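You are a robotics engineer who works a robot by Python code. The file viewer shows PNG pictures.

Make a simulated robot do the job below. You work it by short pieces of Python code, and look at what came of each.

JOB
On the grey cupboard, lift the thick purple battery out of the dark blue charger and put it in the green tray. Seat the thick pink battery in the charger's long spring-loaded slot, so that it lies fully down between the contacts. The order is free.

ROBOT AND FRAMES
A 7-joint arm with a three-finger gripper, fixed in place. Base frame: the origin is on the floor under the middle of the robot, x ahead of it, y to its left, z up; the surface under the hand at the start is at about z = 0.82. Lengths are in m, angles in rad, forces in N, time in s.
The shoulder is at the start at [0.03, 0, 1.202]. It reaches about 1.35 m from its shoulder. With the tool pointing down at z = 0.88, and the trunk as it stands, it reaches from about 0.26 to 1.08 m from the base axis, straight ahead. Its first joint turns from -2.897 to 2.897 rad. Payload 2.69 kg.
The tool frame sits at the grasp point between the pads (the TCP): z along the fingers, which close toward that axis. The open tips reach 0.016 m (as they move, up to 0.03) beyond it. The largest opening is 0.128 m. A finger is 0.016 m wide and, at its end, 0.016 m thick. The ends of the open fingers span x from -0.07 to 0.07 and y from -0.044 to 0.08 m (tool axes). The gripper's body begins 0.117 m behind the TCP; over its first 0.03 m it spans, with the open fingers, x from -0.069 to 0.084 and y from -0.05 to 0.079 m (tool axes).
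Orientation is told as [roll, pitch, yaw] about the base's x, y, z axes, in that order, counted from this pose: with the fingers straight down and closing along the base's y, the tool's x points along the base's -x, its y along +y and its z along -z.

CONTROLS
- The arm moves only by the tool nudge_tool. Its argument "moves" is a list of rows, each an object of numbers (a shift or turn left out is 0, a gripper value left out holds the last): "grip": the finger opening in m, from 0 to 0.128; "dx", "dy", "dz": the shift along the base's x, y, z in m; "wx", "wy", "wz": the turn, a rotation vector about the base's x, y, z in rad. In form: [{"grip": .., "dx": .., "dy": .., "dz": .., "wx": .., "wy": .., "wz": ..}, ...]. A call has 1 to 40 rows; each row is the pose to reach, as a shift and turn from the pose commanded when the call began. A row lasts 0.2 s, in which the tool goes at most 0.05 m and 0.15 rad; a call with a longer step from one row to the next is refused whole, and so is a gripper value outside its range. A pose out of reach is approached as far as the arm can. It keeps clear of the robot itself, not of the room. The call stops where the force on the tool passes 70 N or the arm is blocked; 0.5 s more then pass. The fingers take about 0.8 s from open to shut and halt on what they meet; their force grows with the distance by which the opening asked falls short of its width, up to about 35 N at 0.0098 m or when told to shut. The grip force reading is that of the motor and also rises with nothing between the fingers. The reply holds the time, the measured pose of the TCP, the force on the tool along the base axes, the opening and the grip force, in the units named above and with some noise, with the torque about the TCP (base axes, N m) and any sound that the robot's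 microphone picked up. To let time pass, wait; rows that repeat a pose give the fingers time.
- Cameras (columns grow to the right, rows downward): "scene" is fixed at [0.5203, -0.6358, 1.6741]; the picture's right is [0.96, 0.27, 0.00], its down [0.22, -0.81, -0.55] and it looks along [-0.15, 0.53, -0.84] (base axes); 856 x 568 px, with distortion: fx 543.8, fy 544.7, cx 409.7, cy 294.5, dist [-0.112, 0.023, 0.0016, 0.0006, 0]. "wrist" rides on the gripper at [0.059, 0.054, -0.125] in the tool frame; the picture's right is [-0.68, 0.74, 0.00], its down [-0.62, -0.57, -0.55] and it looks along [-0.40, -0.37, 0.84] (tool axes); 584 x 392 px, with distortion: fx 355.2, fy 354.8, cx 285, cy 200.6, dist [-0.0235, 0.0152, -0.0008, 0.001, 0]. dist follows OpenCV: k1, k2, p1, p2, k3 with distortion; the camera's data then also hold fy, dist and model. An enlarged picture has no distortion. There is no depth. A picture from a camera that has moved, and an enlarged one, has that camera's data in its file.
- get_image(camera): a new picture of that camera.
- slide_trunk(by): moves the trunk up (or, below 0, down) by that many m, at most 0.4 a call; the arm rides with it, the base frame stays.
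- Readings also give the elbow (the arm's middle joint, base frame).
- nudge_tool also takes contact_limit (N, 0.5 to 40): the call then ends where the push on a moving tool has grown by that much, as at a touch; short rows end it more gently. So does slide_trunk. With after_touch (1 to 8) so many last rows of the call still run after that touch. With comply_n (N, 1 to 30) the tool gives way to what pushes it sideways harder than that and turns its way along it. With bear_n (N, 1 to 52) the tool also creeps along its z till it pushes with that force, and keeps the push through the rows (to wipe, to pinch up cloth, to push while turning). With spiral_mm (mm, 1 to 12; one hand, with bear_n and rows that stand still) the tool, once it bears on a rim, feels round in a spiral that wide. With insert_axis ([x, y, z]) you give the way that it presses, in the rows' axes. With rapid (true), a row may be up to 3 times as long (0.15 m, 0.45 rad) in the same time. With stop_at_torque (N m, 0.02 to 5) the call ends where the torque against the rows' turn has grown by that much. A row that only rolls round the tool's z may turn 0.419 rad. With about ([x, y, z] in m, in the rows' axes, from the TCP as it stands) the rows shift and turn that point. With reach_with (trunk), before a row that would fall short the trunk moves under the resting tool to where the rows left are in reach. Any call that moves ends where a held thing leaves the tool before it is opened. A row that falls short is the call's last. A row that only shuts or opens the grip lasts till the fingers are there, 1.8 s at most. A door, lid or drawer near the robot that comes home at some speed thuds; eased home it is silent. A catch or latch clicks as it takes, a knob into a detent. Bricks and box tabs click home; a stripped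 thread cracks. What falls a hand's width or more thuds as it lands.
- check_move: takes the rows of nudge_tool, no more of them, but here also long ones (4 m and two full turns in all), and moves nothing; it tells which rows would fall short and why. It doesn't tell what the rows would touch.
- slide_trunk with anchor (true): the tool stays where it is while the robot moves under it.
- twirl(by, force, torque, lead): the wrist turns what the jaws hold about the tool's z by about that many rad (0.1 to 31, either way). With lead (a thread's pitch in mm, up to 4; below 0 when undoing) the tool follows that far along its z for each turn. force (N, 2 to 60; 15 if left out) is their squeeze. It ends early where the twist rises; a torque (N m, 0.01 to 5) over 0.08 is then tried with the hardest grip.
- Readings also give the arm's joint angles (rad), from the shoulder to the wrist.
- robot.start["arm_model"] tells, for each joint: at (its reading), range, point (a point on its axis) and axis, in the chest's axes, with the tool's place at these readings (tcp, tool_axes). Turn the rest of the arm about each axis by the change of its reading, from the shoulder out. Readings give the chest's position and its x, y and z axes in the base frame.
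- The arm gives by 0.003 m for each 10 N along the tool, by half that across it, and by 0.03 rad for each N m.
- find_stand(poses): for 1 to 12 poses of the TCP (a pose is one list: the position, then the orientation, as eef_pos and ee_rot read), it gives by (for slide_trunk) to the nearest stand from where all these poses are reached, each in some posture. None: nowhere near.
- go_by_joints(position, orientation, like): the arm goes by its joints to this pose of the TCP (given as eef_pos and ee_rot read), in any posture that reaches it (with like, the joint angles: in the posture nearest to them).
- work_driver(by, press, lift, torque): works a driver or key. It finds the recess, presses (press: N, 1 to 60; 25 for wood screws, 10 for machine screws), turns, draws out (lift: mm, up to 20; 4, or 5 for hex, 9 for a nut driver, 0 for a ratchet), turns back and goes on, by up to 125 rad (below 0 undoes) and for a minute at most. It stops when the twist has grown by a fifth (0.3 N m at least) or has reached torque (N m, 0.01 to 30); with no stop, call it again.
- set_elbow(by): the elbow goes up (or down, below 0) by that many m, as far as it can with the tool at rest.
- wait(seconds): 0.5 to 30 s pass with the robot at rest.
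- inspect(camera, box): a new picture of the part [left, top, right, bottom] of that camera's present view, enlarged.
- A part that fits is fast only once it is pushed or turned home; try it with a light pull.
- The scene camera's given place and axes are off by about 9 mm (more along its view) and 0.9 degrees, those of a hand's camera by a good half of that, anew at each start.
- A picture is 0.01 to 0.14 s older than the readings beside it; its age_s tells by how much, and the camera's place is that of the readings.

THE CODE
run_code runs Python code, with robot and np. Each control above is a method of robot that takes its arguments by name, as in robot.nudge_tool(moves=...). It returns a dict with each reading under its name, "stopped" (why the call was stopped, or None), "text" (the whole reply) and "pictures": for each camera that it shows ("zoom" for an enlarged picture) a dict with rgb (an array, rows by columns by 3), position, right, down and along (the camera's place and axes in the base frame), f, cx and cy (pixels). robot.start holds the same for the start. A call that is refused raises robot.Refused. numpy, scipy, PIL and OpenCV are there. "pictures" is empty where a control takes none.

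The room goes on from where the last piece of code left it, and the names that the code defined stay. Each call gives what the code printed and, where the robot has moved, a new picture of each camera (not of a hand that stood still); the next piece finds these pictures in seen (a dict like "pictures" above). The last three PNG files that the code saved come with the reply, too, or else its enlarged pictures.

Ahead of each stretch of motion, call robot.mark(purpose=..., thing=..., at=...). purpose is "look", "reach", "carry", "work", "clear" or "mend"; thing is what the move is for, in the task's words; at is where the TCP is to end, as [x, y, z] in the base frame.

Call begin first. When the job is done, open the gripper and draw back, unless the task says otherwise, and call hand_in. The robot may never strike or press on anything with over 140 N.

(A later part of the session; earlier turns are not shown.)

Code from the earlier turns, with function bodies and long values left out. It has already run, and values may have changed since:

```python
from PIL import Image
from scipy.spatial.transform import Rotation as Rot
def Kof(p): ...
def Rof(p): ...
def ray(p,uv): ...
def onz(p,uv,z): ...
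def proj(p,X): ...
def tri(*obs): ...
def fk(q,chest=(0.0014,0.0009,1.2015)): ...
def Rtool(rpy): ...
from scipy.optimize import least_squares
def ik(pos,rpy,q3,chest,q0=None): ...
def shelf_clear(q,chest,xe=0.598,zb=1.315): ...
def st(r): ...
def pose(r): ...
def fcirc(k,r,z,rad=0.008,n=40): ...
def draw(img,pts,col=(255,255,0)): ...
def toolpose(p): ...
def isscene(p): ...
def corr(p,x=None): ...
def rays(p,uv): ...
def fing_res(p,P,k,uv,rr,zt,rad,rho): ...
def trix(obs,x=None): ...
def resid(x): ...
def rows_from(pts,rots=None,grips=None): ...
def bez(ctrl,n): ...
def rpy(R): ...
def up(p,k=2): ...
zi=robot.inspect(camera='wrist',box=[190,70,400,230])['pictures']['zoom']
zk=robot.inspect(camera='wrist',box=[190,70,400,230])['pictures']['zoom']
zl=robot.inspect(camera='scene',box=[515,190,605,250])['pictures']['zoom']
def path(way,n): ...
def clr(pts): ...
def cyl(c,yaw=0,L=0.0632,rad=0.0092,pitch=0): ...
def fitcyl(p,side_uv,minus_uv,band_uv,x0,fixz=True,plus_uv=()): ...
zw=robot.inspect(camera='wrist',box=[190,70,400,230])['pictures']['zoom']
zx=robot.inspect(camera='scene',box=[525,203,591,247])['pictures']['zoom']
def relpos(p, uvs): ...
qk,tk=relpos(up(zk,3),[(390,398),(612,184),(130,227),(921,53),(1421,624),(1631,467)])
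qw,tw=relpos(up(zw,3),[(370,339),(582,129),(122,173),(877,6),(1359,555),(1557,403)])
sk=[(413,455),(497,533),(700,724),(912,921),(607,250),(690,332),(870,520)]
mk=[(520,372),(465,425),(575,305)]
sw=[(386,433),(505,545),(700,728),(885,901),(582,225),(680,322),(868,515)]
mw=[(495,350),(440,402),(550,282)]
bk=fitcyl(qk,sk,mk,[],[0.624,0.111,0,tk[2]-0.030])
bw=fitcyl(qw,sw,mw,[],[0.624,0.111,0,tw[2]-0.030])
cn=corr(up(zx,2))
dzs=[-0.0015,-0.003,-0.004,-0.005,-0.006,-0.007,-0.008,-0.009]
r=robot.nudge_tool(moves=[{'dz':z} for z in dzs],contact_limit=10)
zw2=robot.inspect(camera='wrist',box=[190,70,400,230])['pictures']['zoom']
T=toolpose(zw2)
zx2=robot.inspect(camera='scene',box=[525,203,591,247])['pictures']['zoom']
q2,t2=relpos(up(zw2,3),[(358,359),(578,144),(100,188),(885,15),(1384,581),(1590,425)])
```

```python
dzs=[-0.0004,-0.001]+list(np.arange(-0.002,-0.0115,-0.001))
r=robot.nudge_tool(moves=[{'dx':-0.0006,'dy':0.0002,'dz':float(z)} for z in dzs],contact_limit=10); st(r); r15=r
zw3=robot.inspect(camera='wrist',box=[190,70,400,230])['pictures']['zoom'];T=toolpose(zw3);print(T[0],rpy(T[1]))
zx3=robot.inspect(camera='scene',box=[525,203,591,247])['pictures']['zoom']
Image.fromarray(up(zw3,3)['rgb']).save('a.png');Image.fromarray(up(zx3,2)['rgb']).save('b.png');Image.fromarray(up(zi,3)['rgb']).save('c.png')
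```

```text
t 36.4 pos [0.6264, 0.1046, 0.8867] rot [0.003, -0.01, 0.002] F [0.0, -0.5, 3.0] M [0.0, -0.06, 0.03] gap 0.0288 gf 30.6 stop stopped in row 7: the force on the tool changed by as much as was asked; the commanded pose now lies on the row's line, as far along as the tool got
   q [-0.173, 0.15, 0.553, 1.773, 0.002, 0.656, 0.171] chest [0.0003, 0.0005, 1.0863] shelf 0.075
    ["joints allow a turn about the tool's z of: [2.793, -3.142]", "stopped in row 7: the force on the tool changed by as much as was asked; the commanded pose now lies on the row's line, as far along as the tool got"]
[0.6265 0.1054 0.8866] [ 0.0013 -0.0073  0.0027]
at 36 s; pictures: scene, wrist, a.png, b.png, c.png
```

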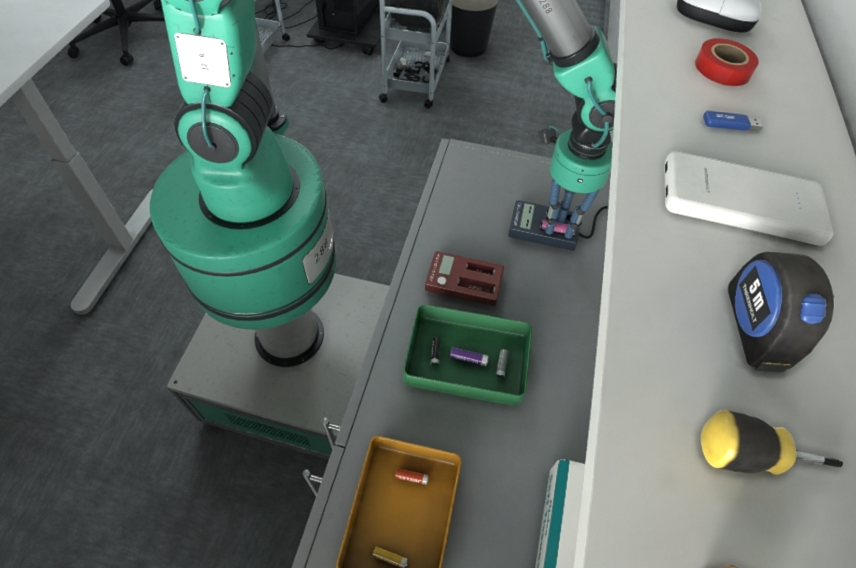

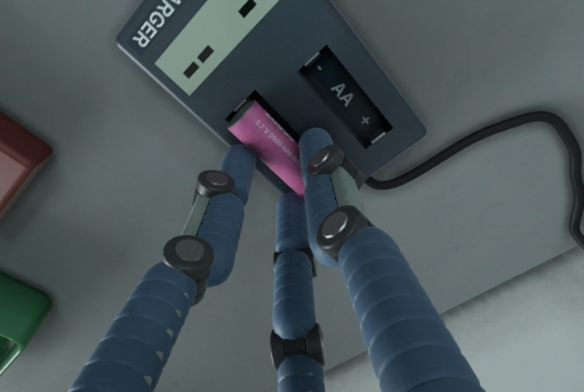

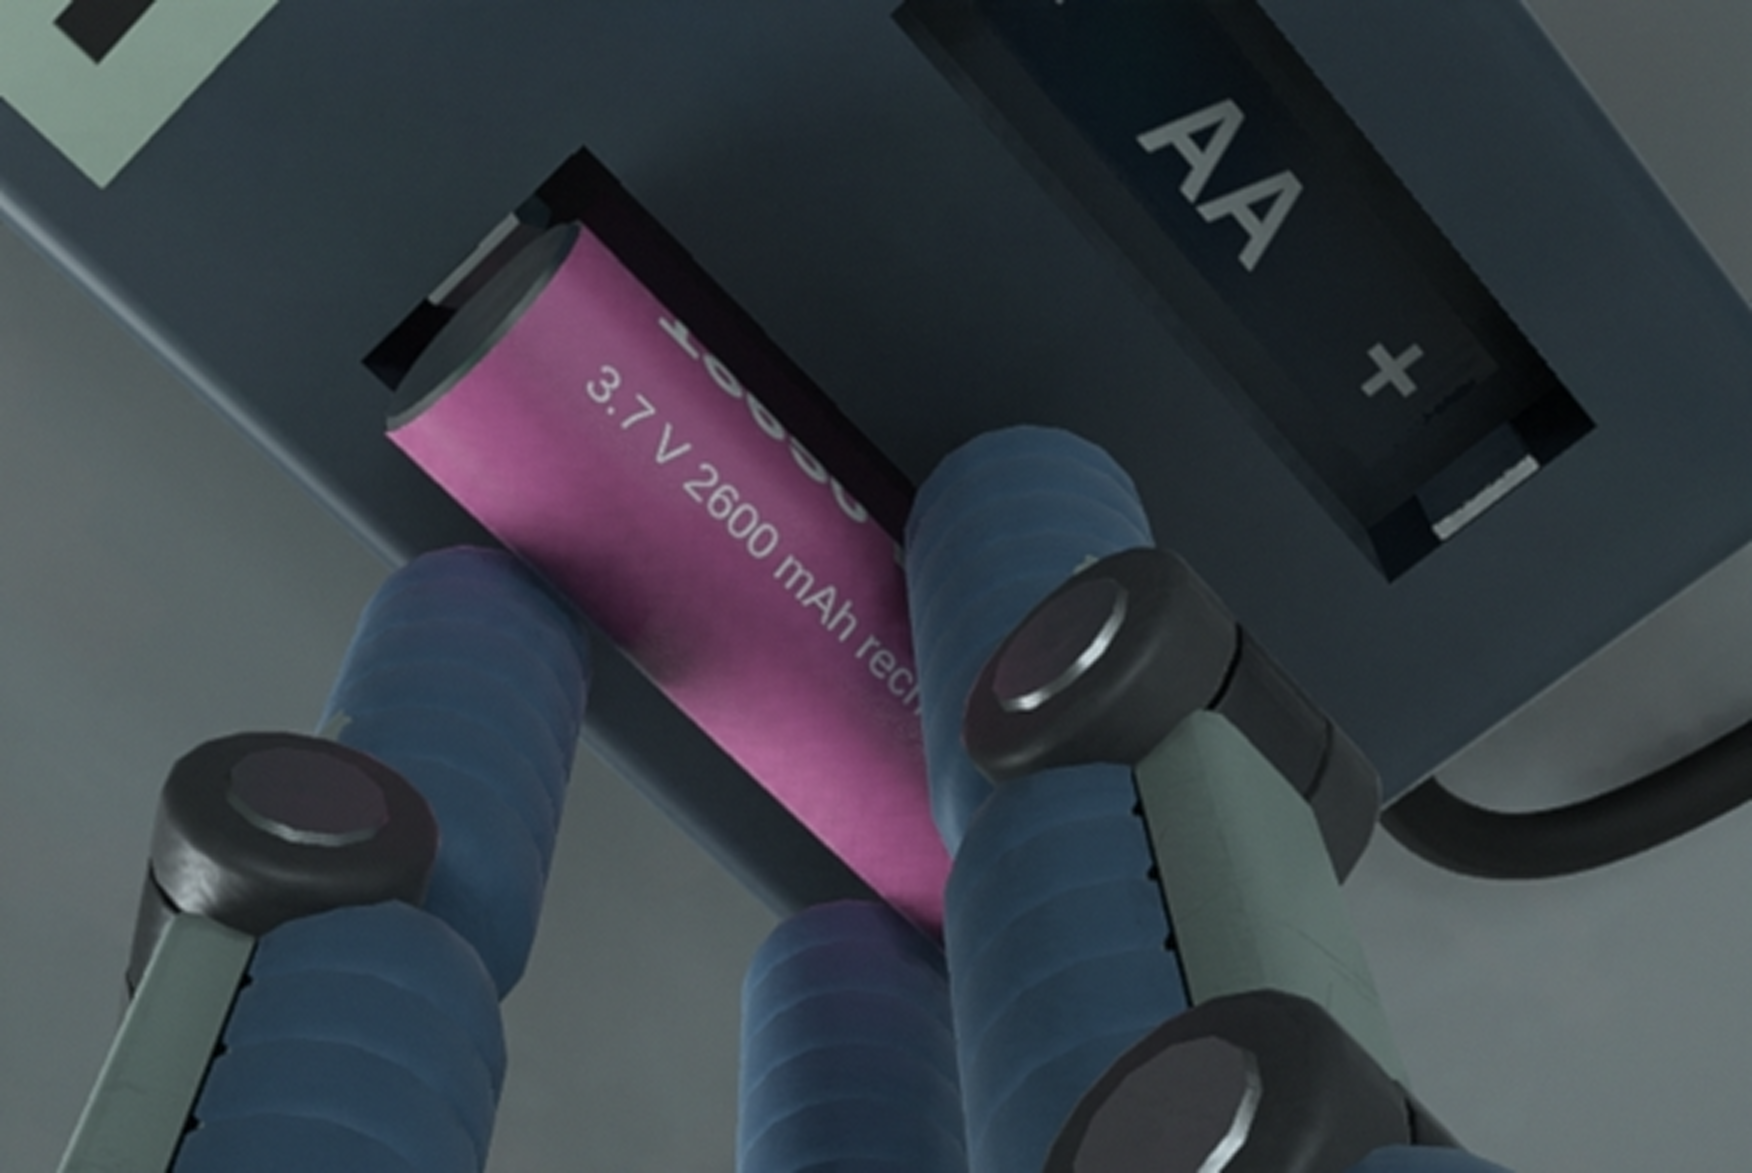

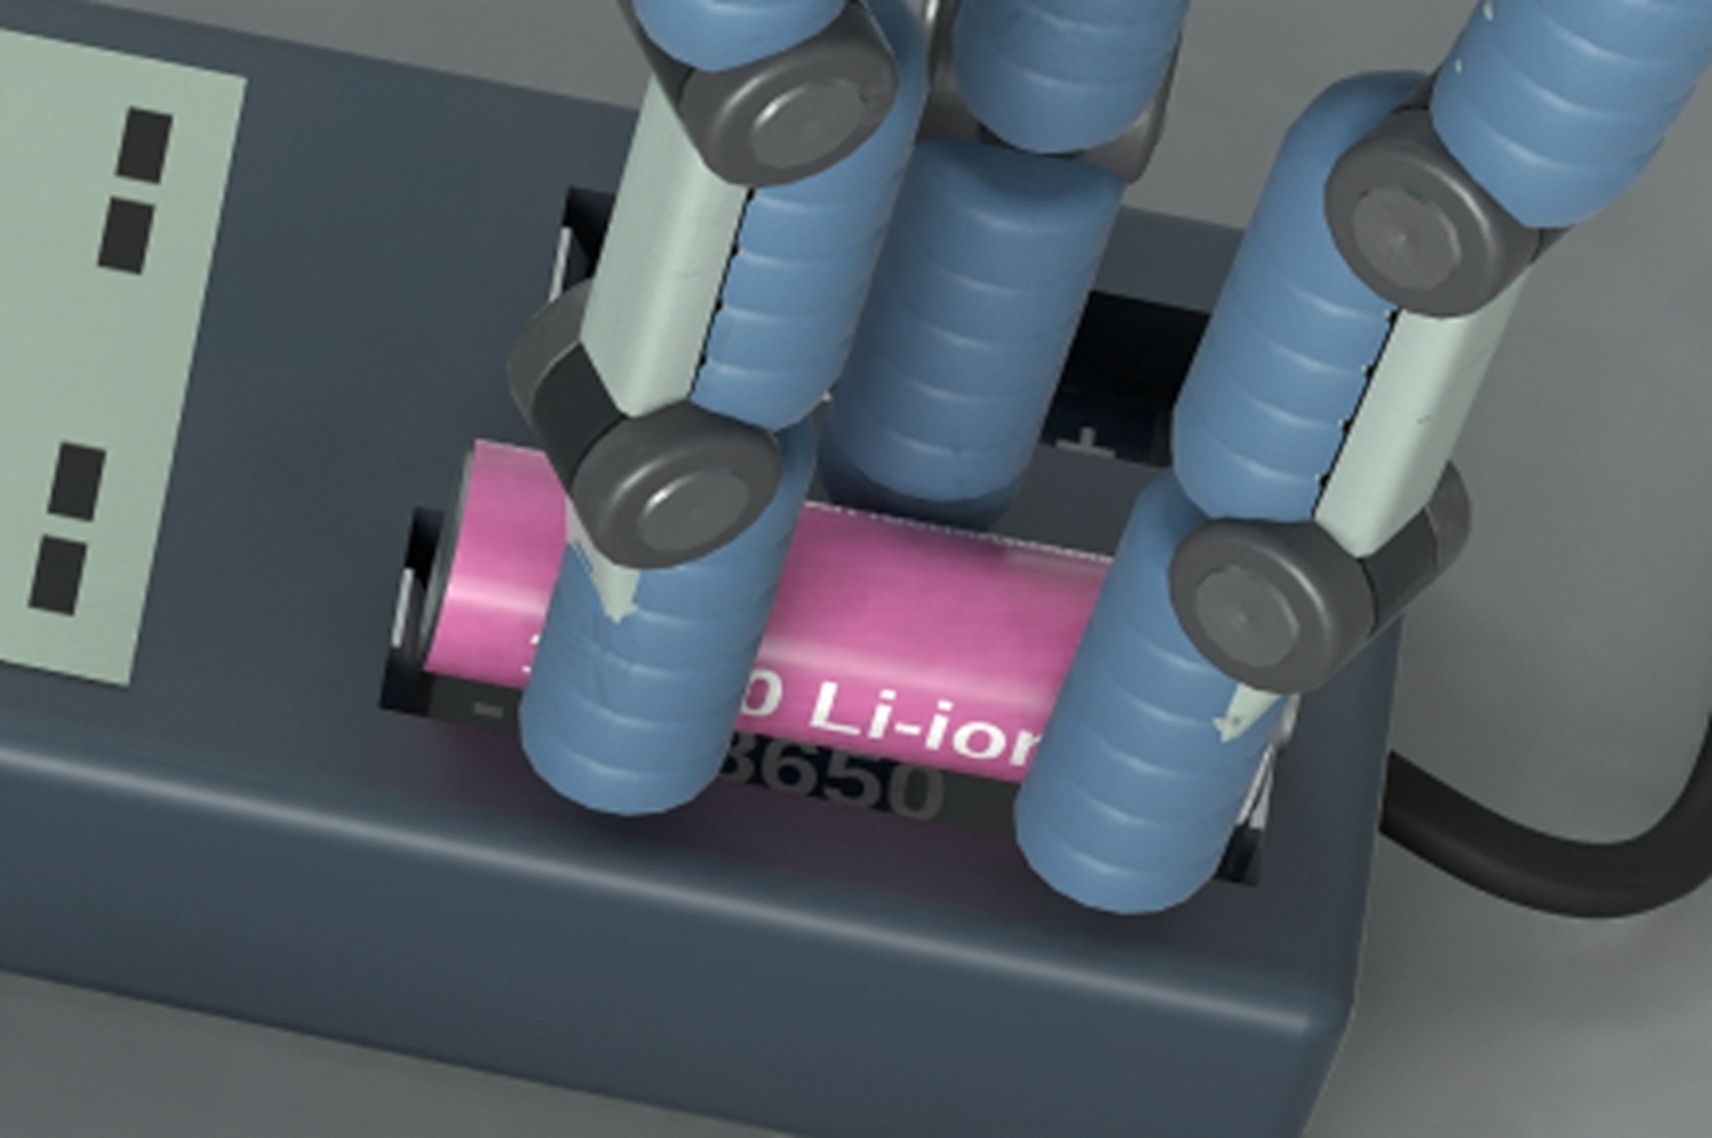

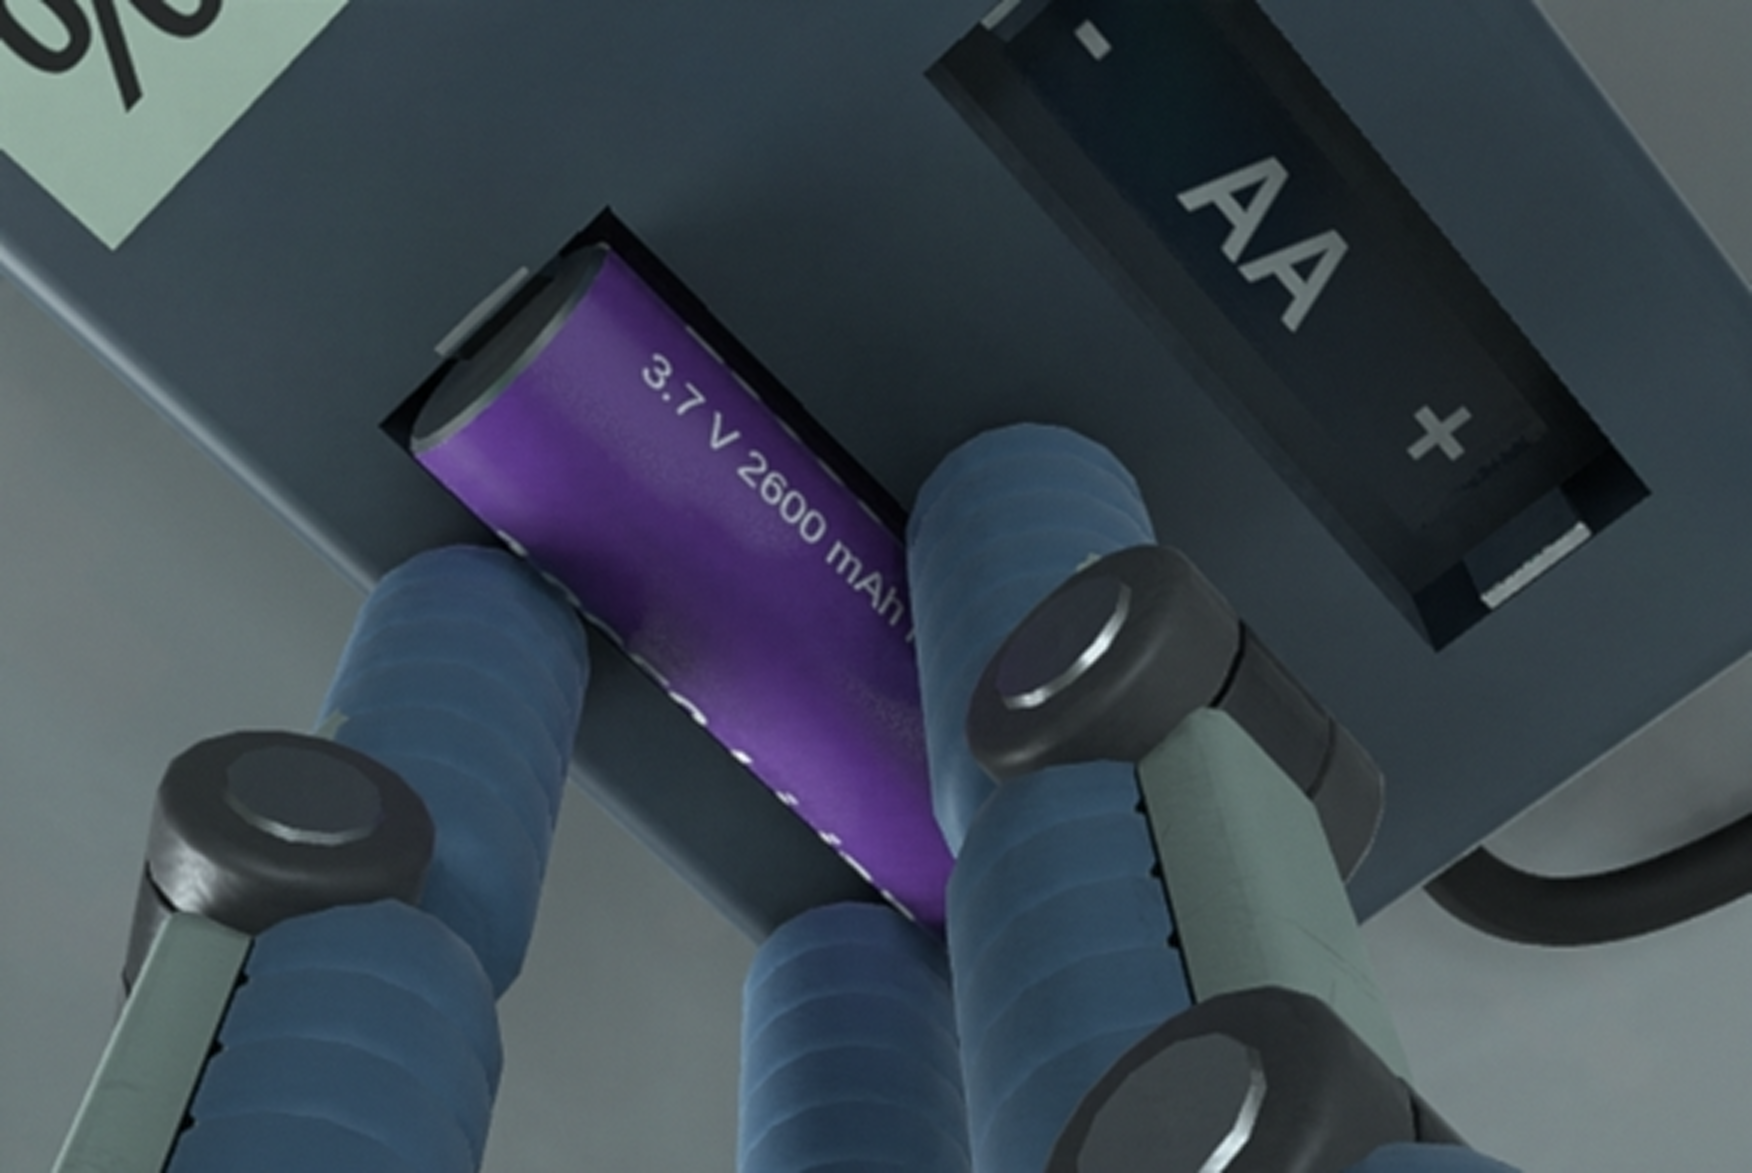

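```python
q3_,t3=relpos(up(zw3,3),[(361,361),(583,145),(103,189),(890,15),(1390,583),(1596,425)])
print(t3,fitcyl(q3_,sw,mw,[],[0.624,0.111,0,t3[2]-0.030])[0])
qi,ti=relpos(up(zi,3),[(379,425),(608,205),(113,251),(923,73),(1436,653),(1651,491)])
print('purple seated',ti,fitcyl(qi,sk,mk,[],[0.624,0.111,0,ti[2]-0.030])[0])
mv=[{'dx':-0.0006,'dz':0.0},{'dx':-0.0012,'dz':-0.0003}]+[{'dx':-0.0013,'dz':float(z)} for z in np.arange(-0.001,-0.0115,-0.001)]
r=robot.nudge_tool(moves=mv,contact_limit=14); st(r); r16=r
zw4=robot.inspect(camera='wrist',box=[190,70,400,230])['pictures']['zoom'];T=toolpose(zw4);print(T[0],rpy(T[1]))
zx4=robot.inspect(camera='scene',box=[525,203,591,247])['pictures']['zoom']
Image.fromarray(up(zw4,3)['rgb']).save('a.png');Image.fromarray(up(zx4,2)['rgb']).save('b.png')
```

```text
shift [ 0.0006 -0.0004  0.0004 -0.0008] res 0.25009450429256885
[0.6271 0.105  0.8869] [ 0.6249  0.11   -0.0026]
shift [-0.0001 -0.0009 -0.     -0.0018] res 0.2655368781397313
purple seated [0.6249 0.1048 0.8798] [0.6245 0.1098 0.001 ]
t 39.2 pos [0.6264, 0.1059, 0.8797] rot [0.0, 0.001, -0.001] F [-2.8, -1.0, 10.0] M [0.0, 0.11, -0.05] gap 0.0288 gf 30.0 stop None
   q [-0.175, 0.164, 0.559, 1.768, 0.0, 0.654, 0.175] chest [-0.0008, 0.0012, 1.0869] shelf 0.078
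    ["joints allow a turn about the tool's z of: [2.793, -3.142]"]
[0.6259 0.1056 0.8781] [-0.0008  0.0027  0.0015]
at 39 s; pictures: scene, wrist, a.png, b.png
```

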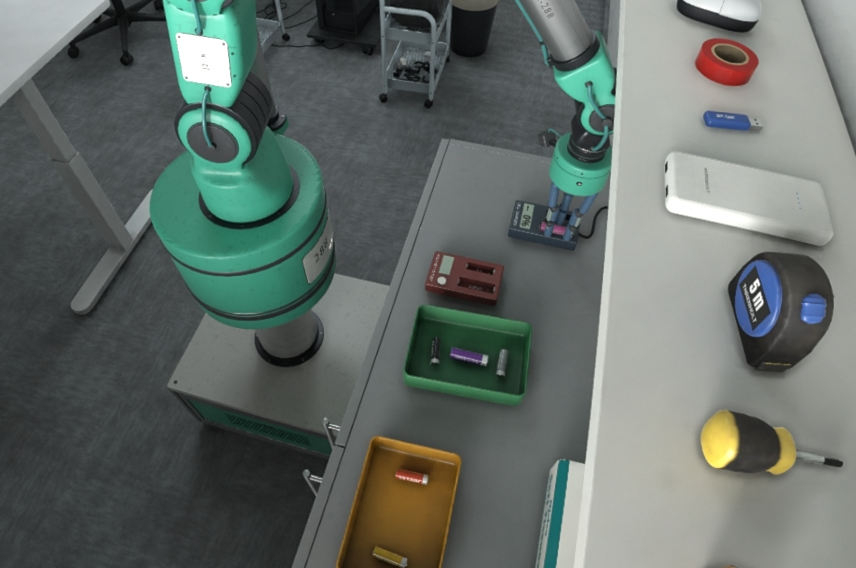

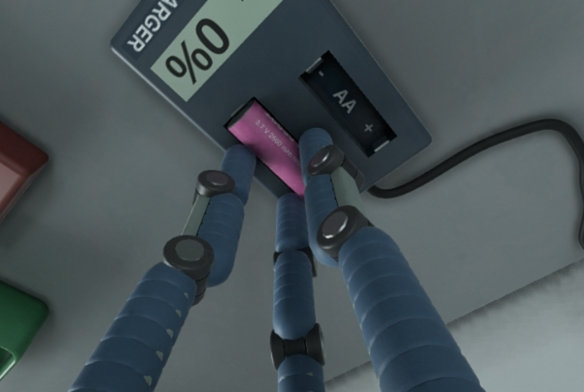

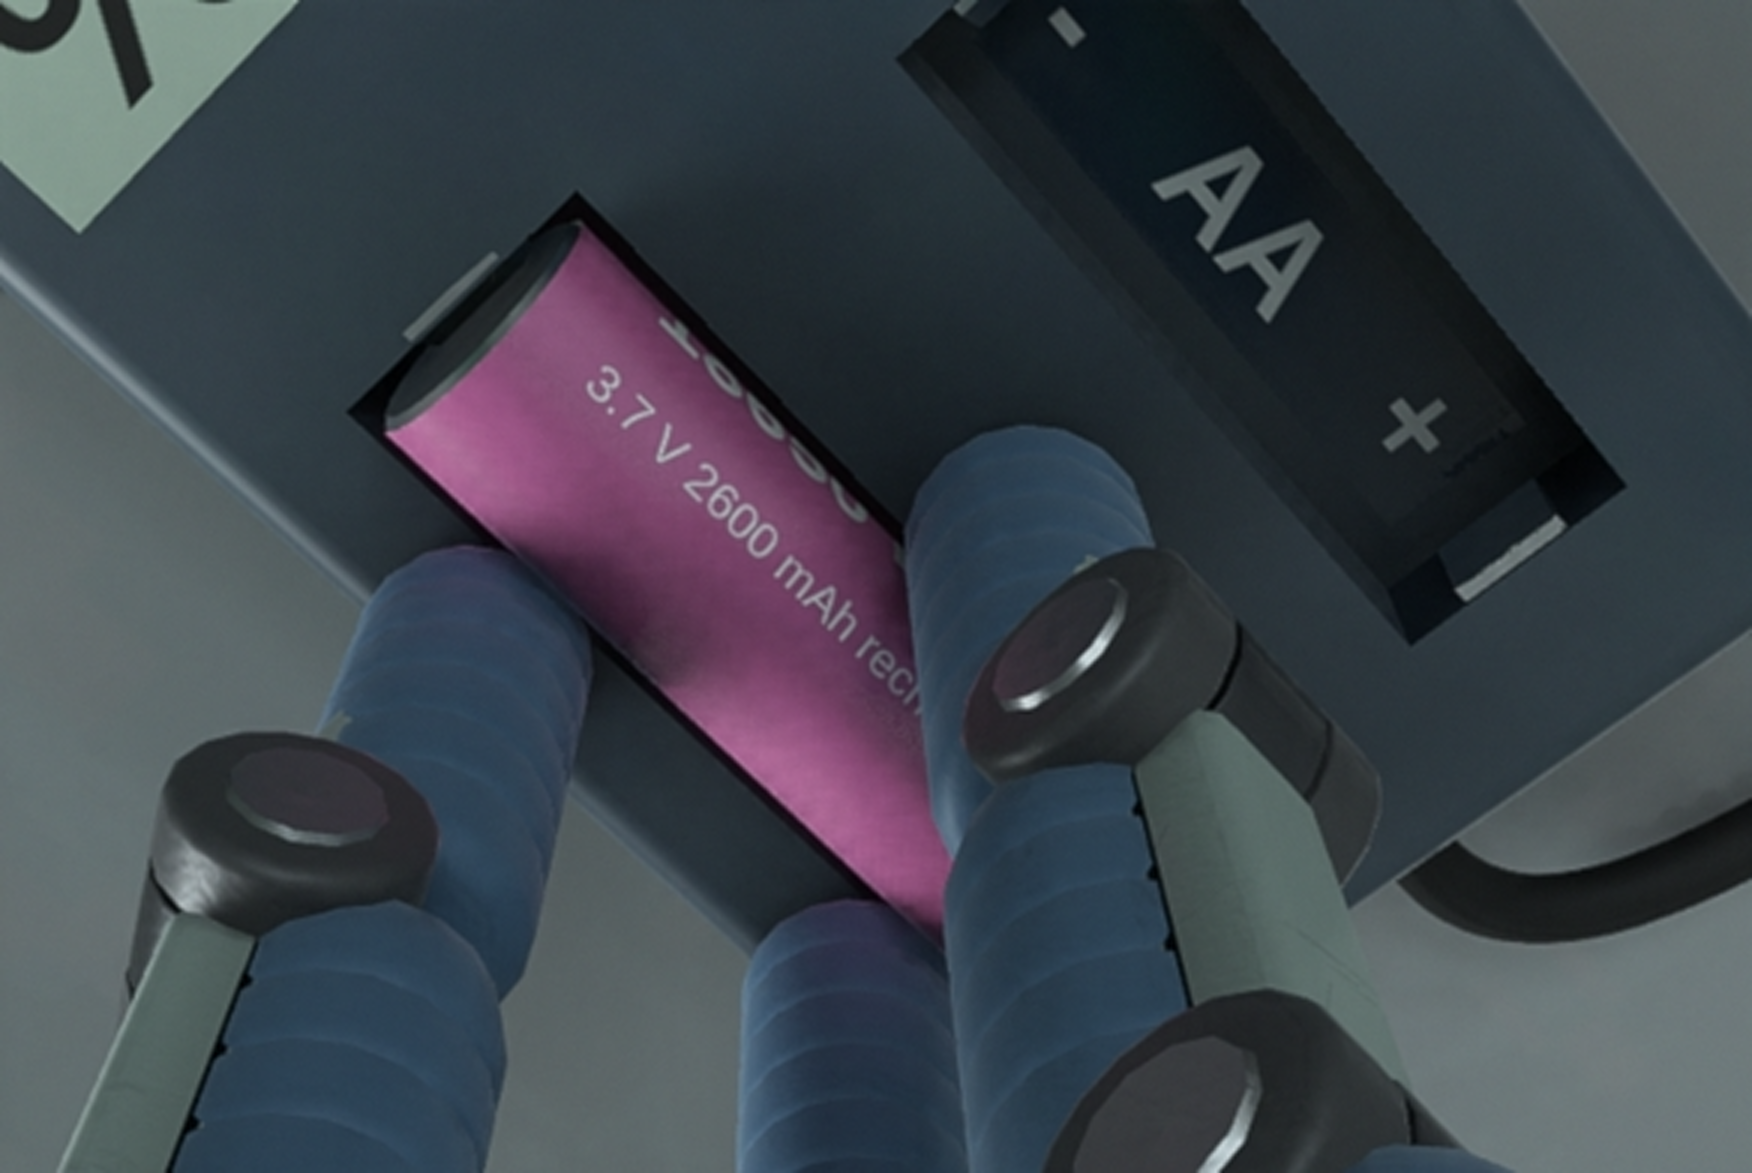

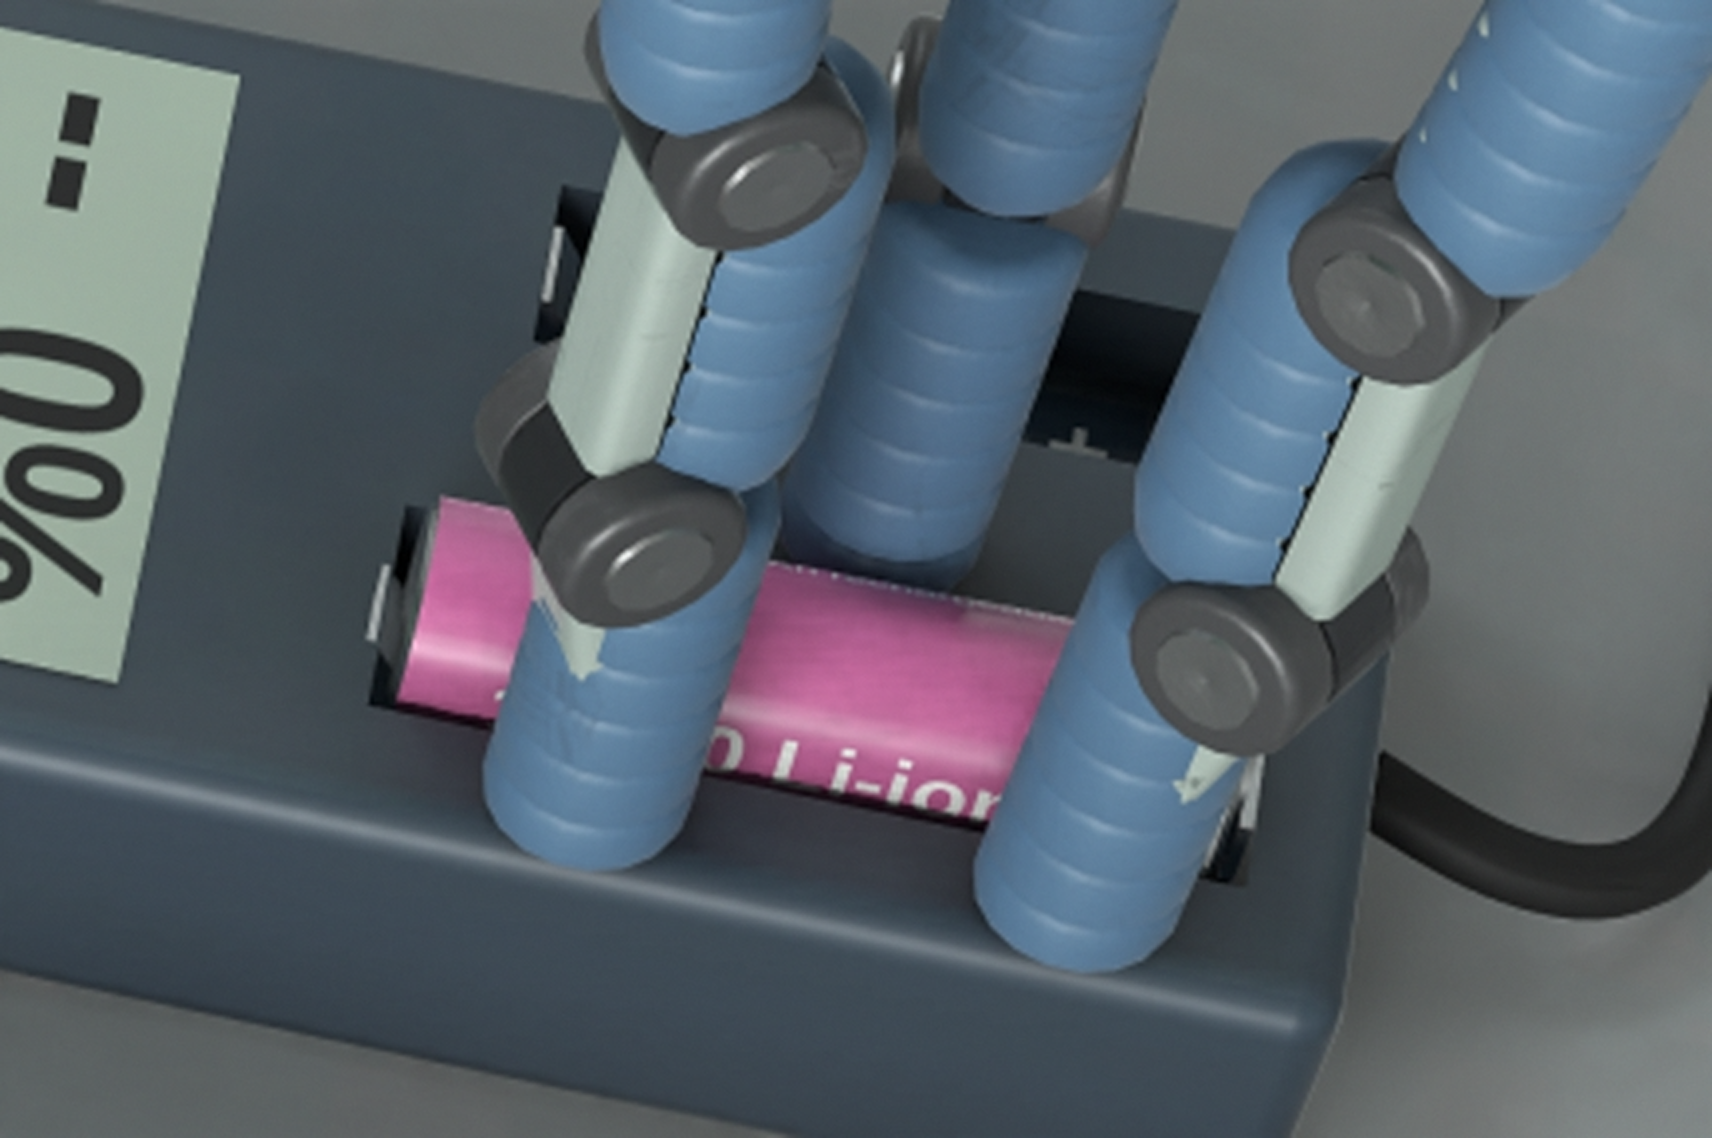

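```python
robot.mark(purpose='clear',thing='thick pink battery',at=[0.52,0.09,0.98])
r=robot.nudge_tool(moves=[{'dx':-0.0002,'dz':0.0013},{'dx':-0.0004,'dz':0.0025},{'dx':-0.0004,'dz':0.0025,'grip':0.034},{'dx':-0.0004,'dz':0.0035,'grip':0.046}]); st(r)
if r['finger_gap']>0.04:
    cur=np.array([0.626,0.1056,0.880])
    way=[cur,[0.6245,0.1056,0.895],[0.60,0.103,0.922],[0.52,0.09,0.98]]
    pts,s_=path(way,10);print('clear',clr(pts),pts[:4])
    r=robot.nudge_tool(moves=rows_from(pts-cur,grips=[None]*4+[0.08]*6)); st(r)
zy=robot.inspect(camera='scene',box=[532,210,584,245])['pictures']['zoom']
zz=robot.inspect(camera='scene',box=[385,295,555,410])['pictures']['zoom']
w=robot.get_image(camera='wrist')['pictures']['wrist'];u,v=proj(corr(w),[0.605,0.12,0.85])[0]
zq=robot.inspect(camera='wrist',box=[int(u-90),int(v-60),int(u+90),int(v+60)])['pictures']['zoom']
```

```text
t 40.9 pos [0.6244, 0.1046, 0.8802] rot [-0.001, -0.002, 0.001] F [1.1, 0.2, 4.4] M [-0.04, -0.04, 0.08] gap 0.0459 gf 0.0 stop None
   q [-0.175, 0.159, 0.559, 1.772, 0.0, 0.651, 0.175] chest [-0.0003, 0.0014, 1.0868] shelf 0.079
    ["joints allow a turn about the tool's z of: [2.793, -3.142]"]
clear 0.07102420316728675 [[0.6258 0.1056 0.8845]
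 [0.6244 0.1056 0.8956]
 [0.6153 0.1048 0.9089]
 [0.5988 0.1029 0.9231]]
t 43.3 pos [0.5189, 0.0907, 0.979] rot [0.003, -0.007, 0.003] F [0.7, 0.2, 0.0] M [-0.02, 0.0, 0.02] gap 0.0796 gf 0.1 stop None
   q [-0.183, -0.122, 0.515, 1.991, 0.0, 0.752, 0.182] chest [-0.0005, 0.0013, 1.0868] shelf 0.104
    ["joints allow a turn about the tool's z of: [2.793, -3.142]"]
at 43 s; pictures: scene, wrist, 084_zoom.png, 085_zoom.png, 087_zoom.png
```

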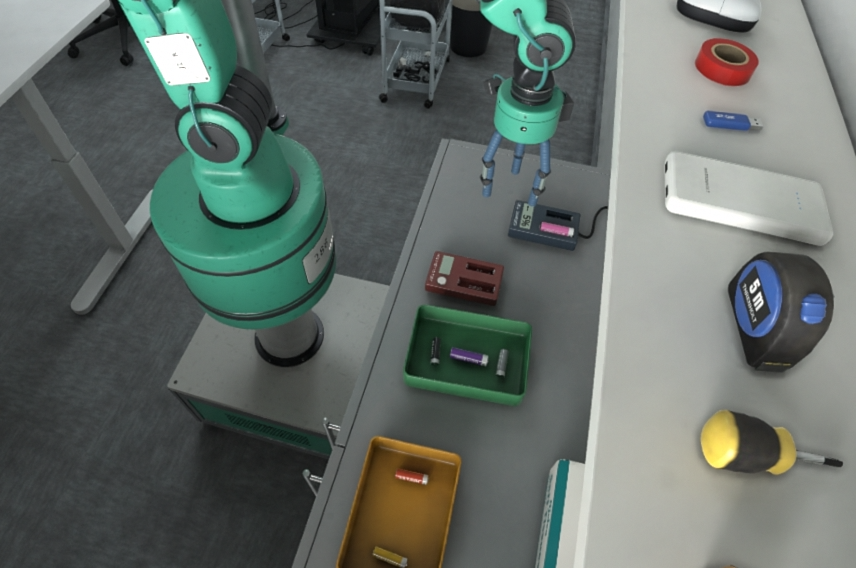

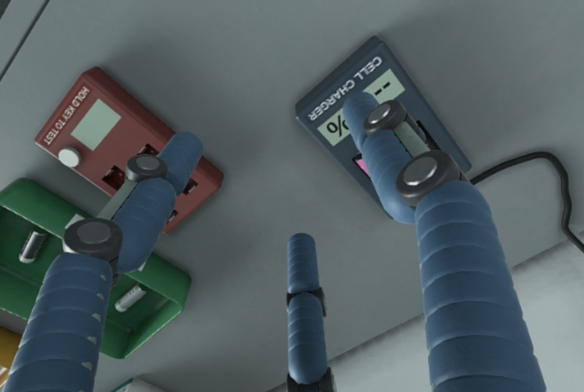

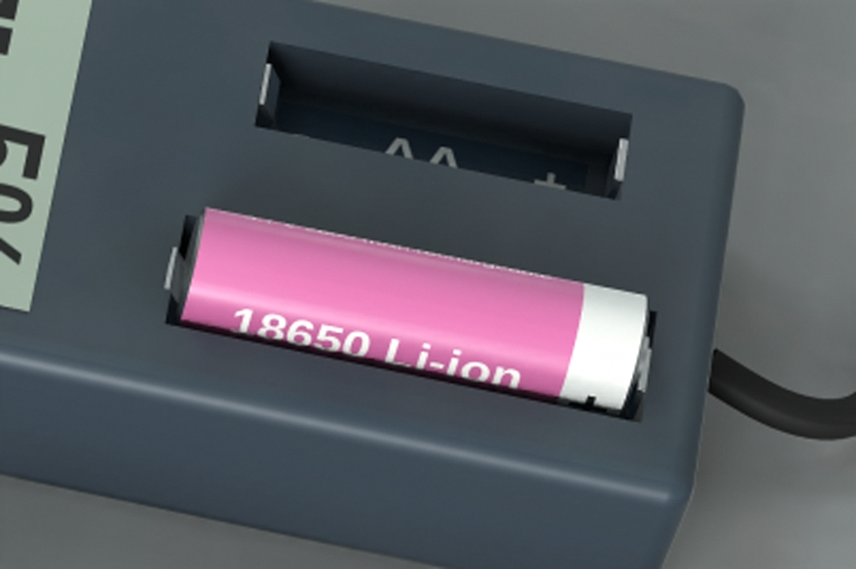

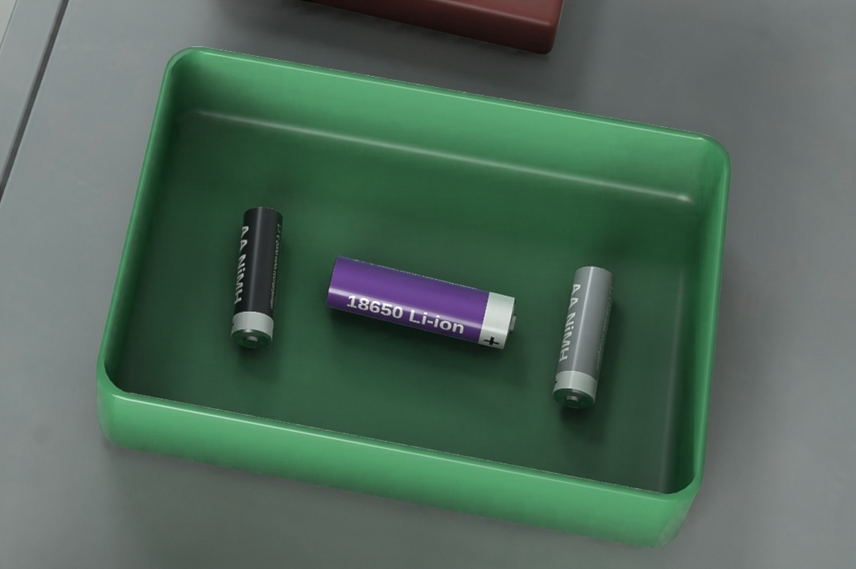

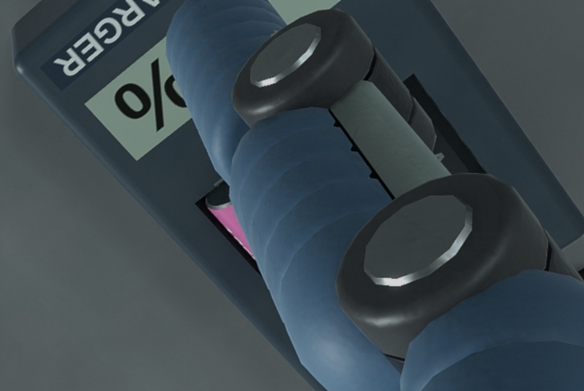

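Request:
hand_in()

```text
Handed in.
```

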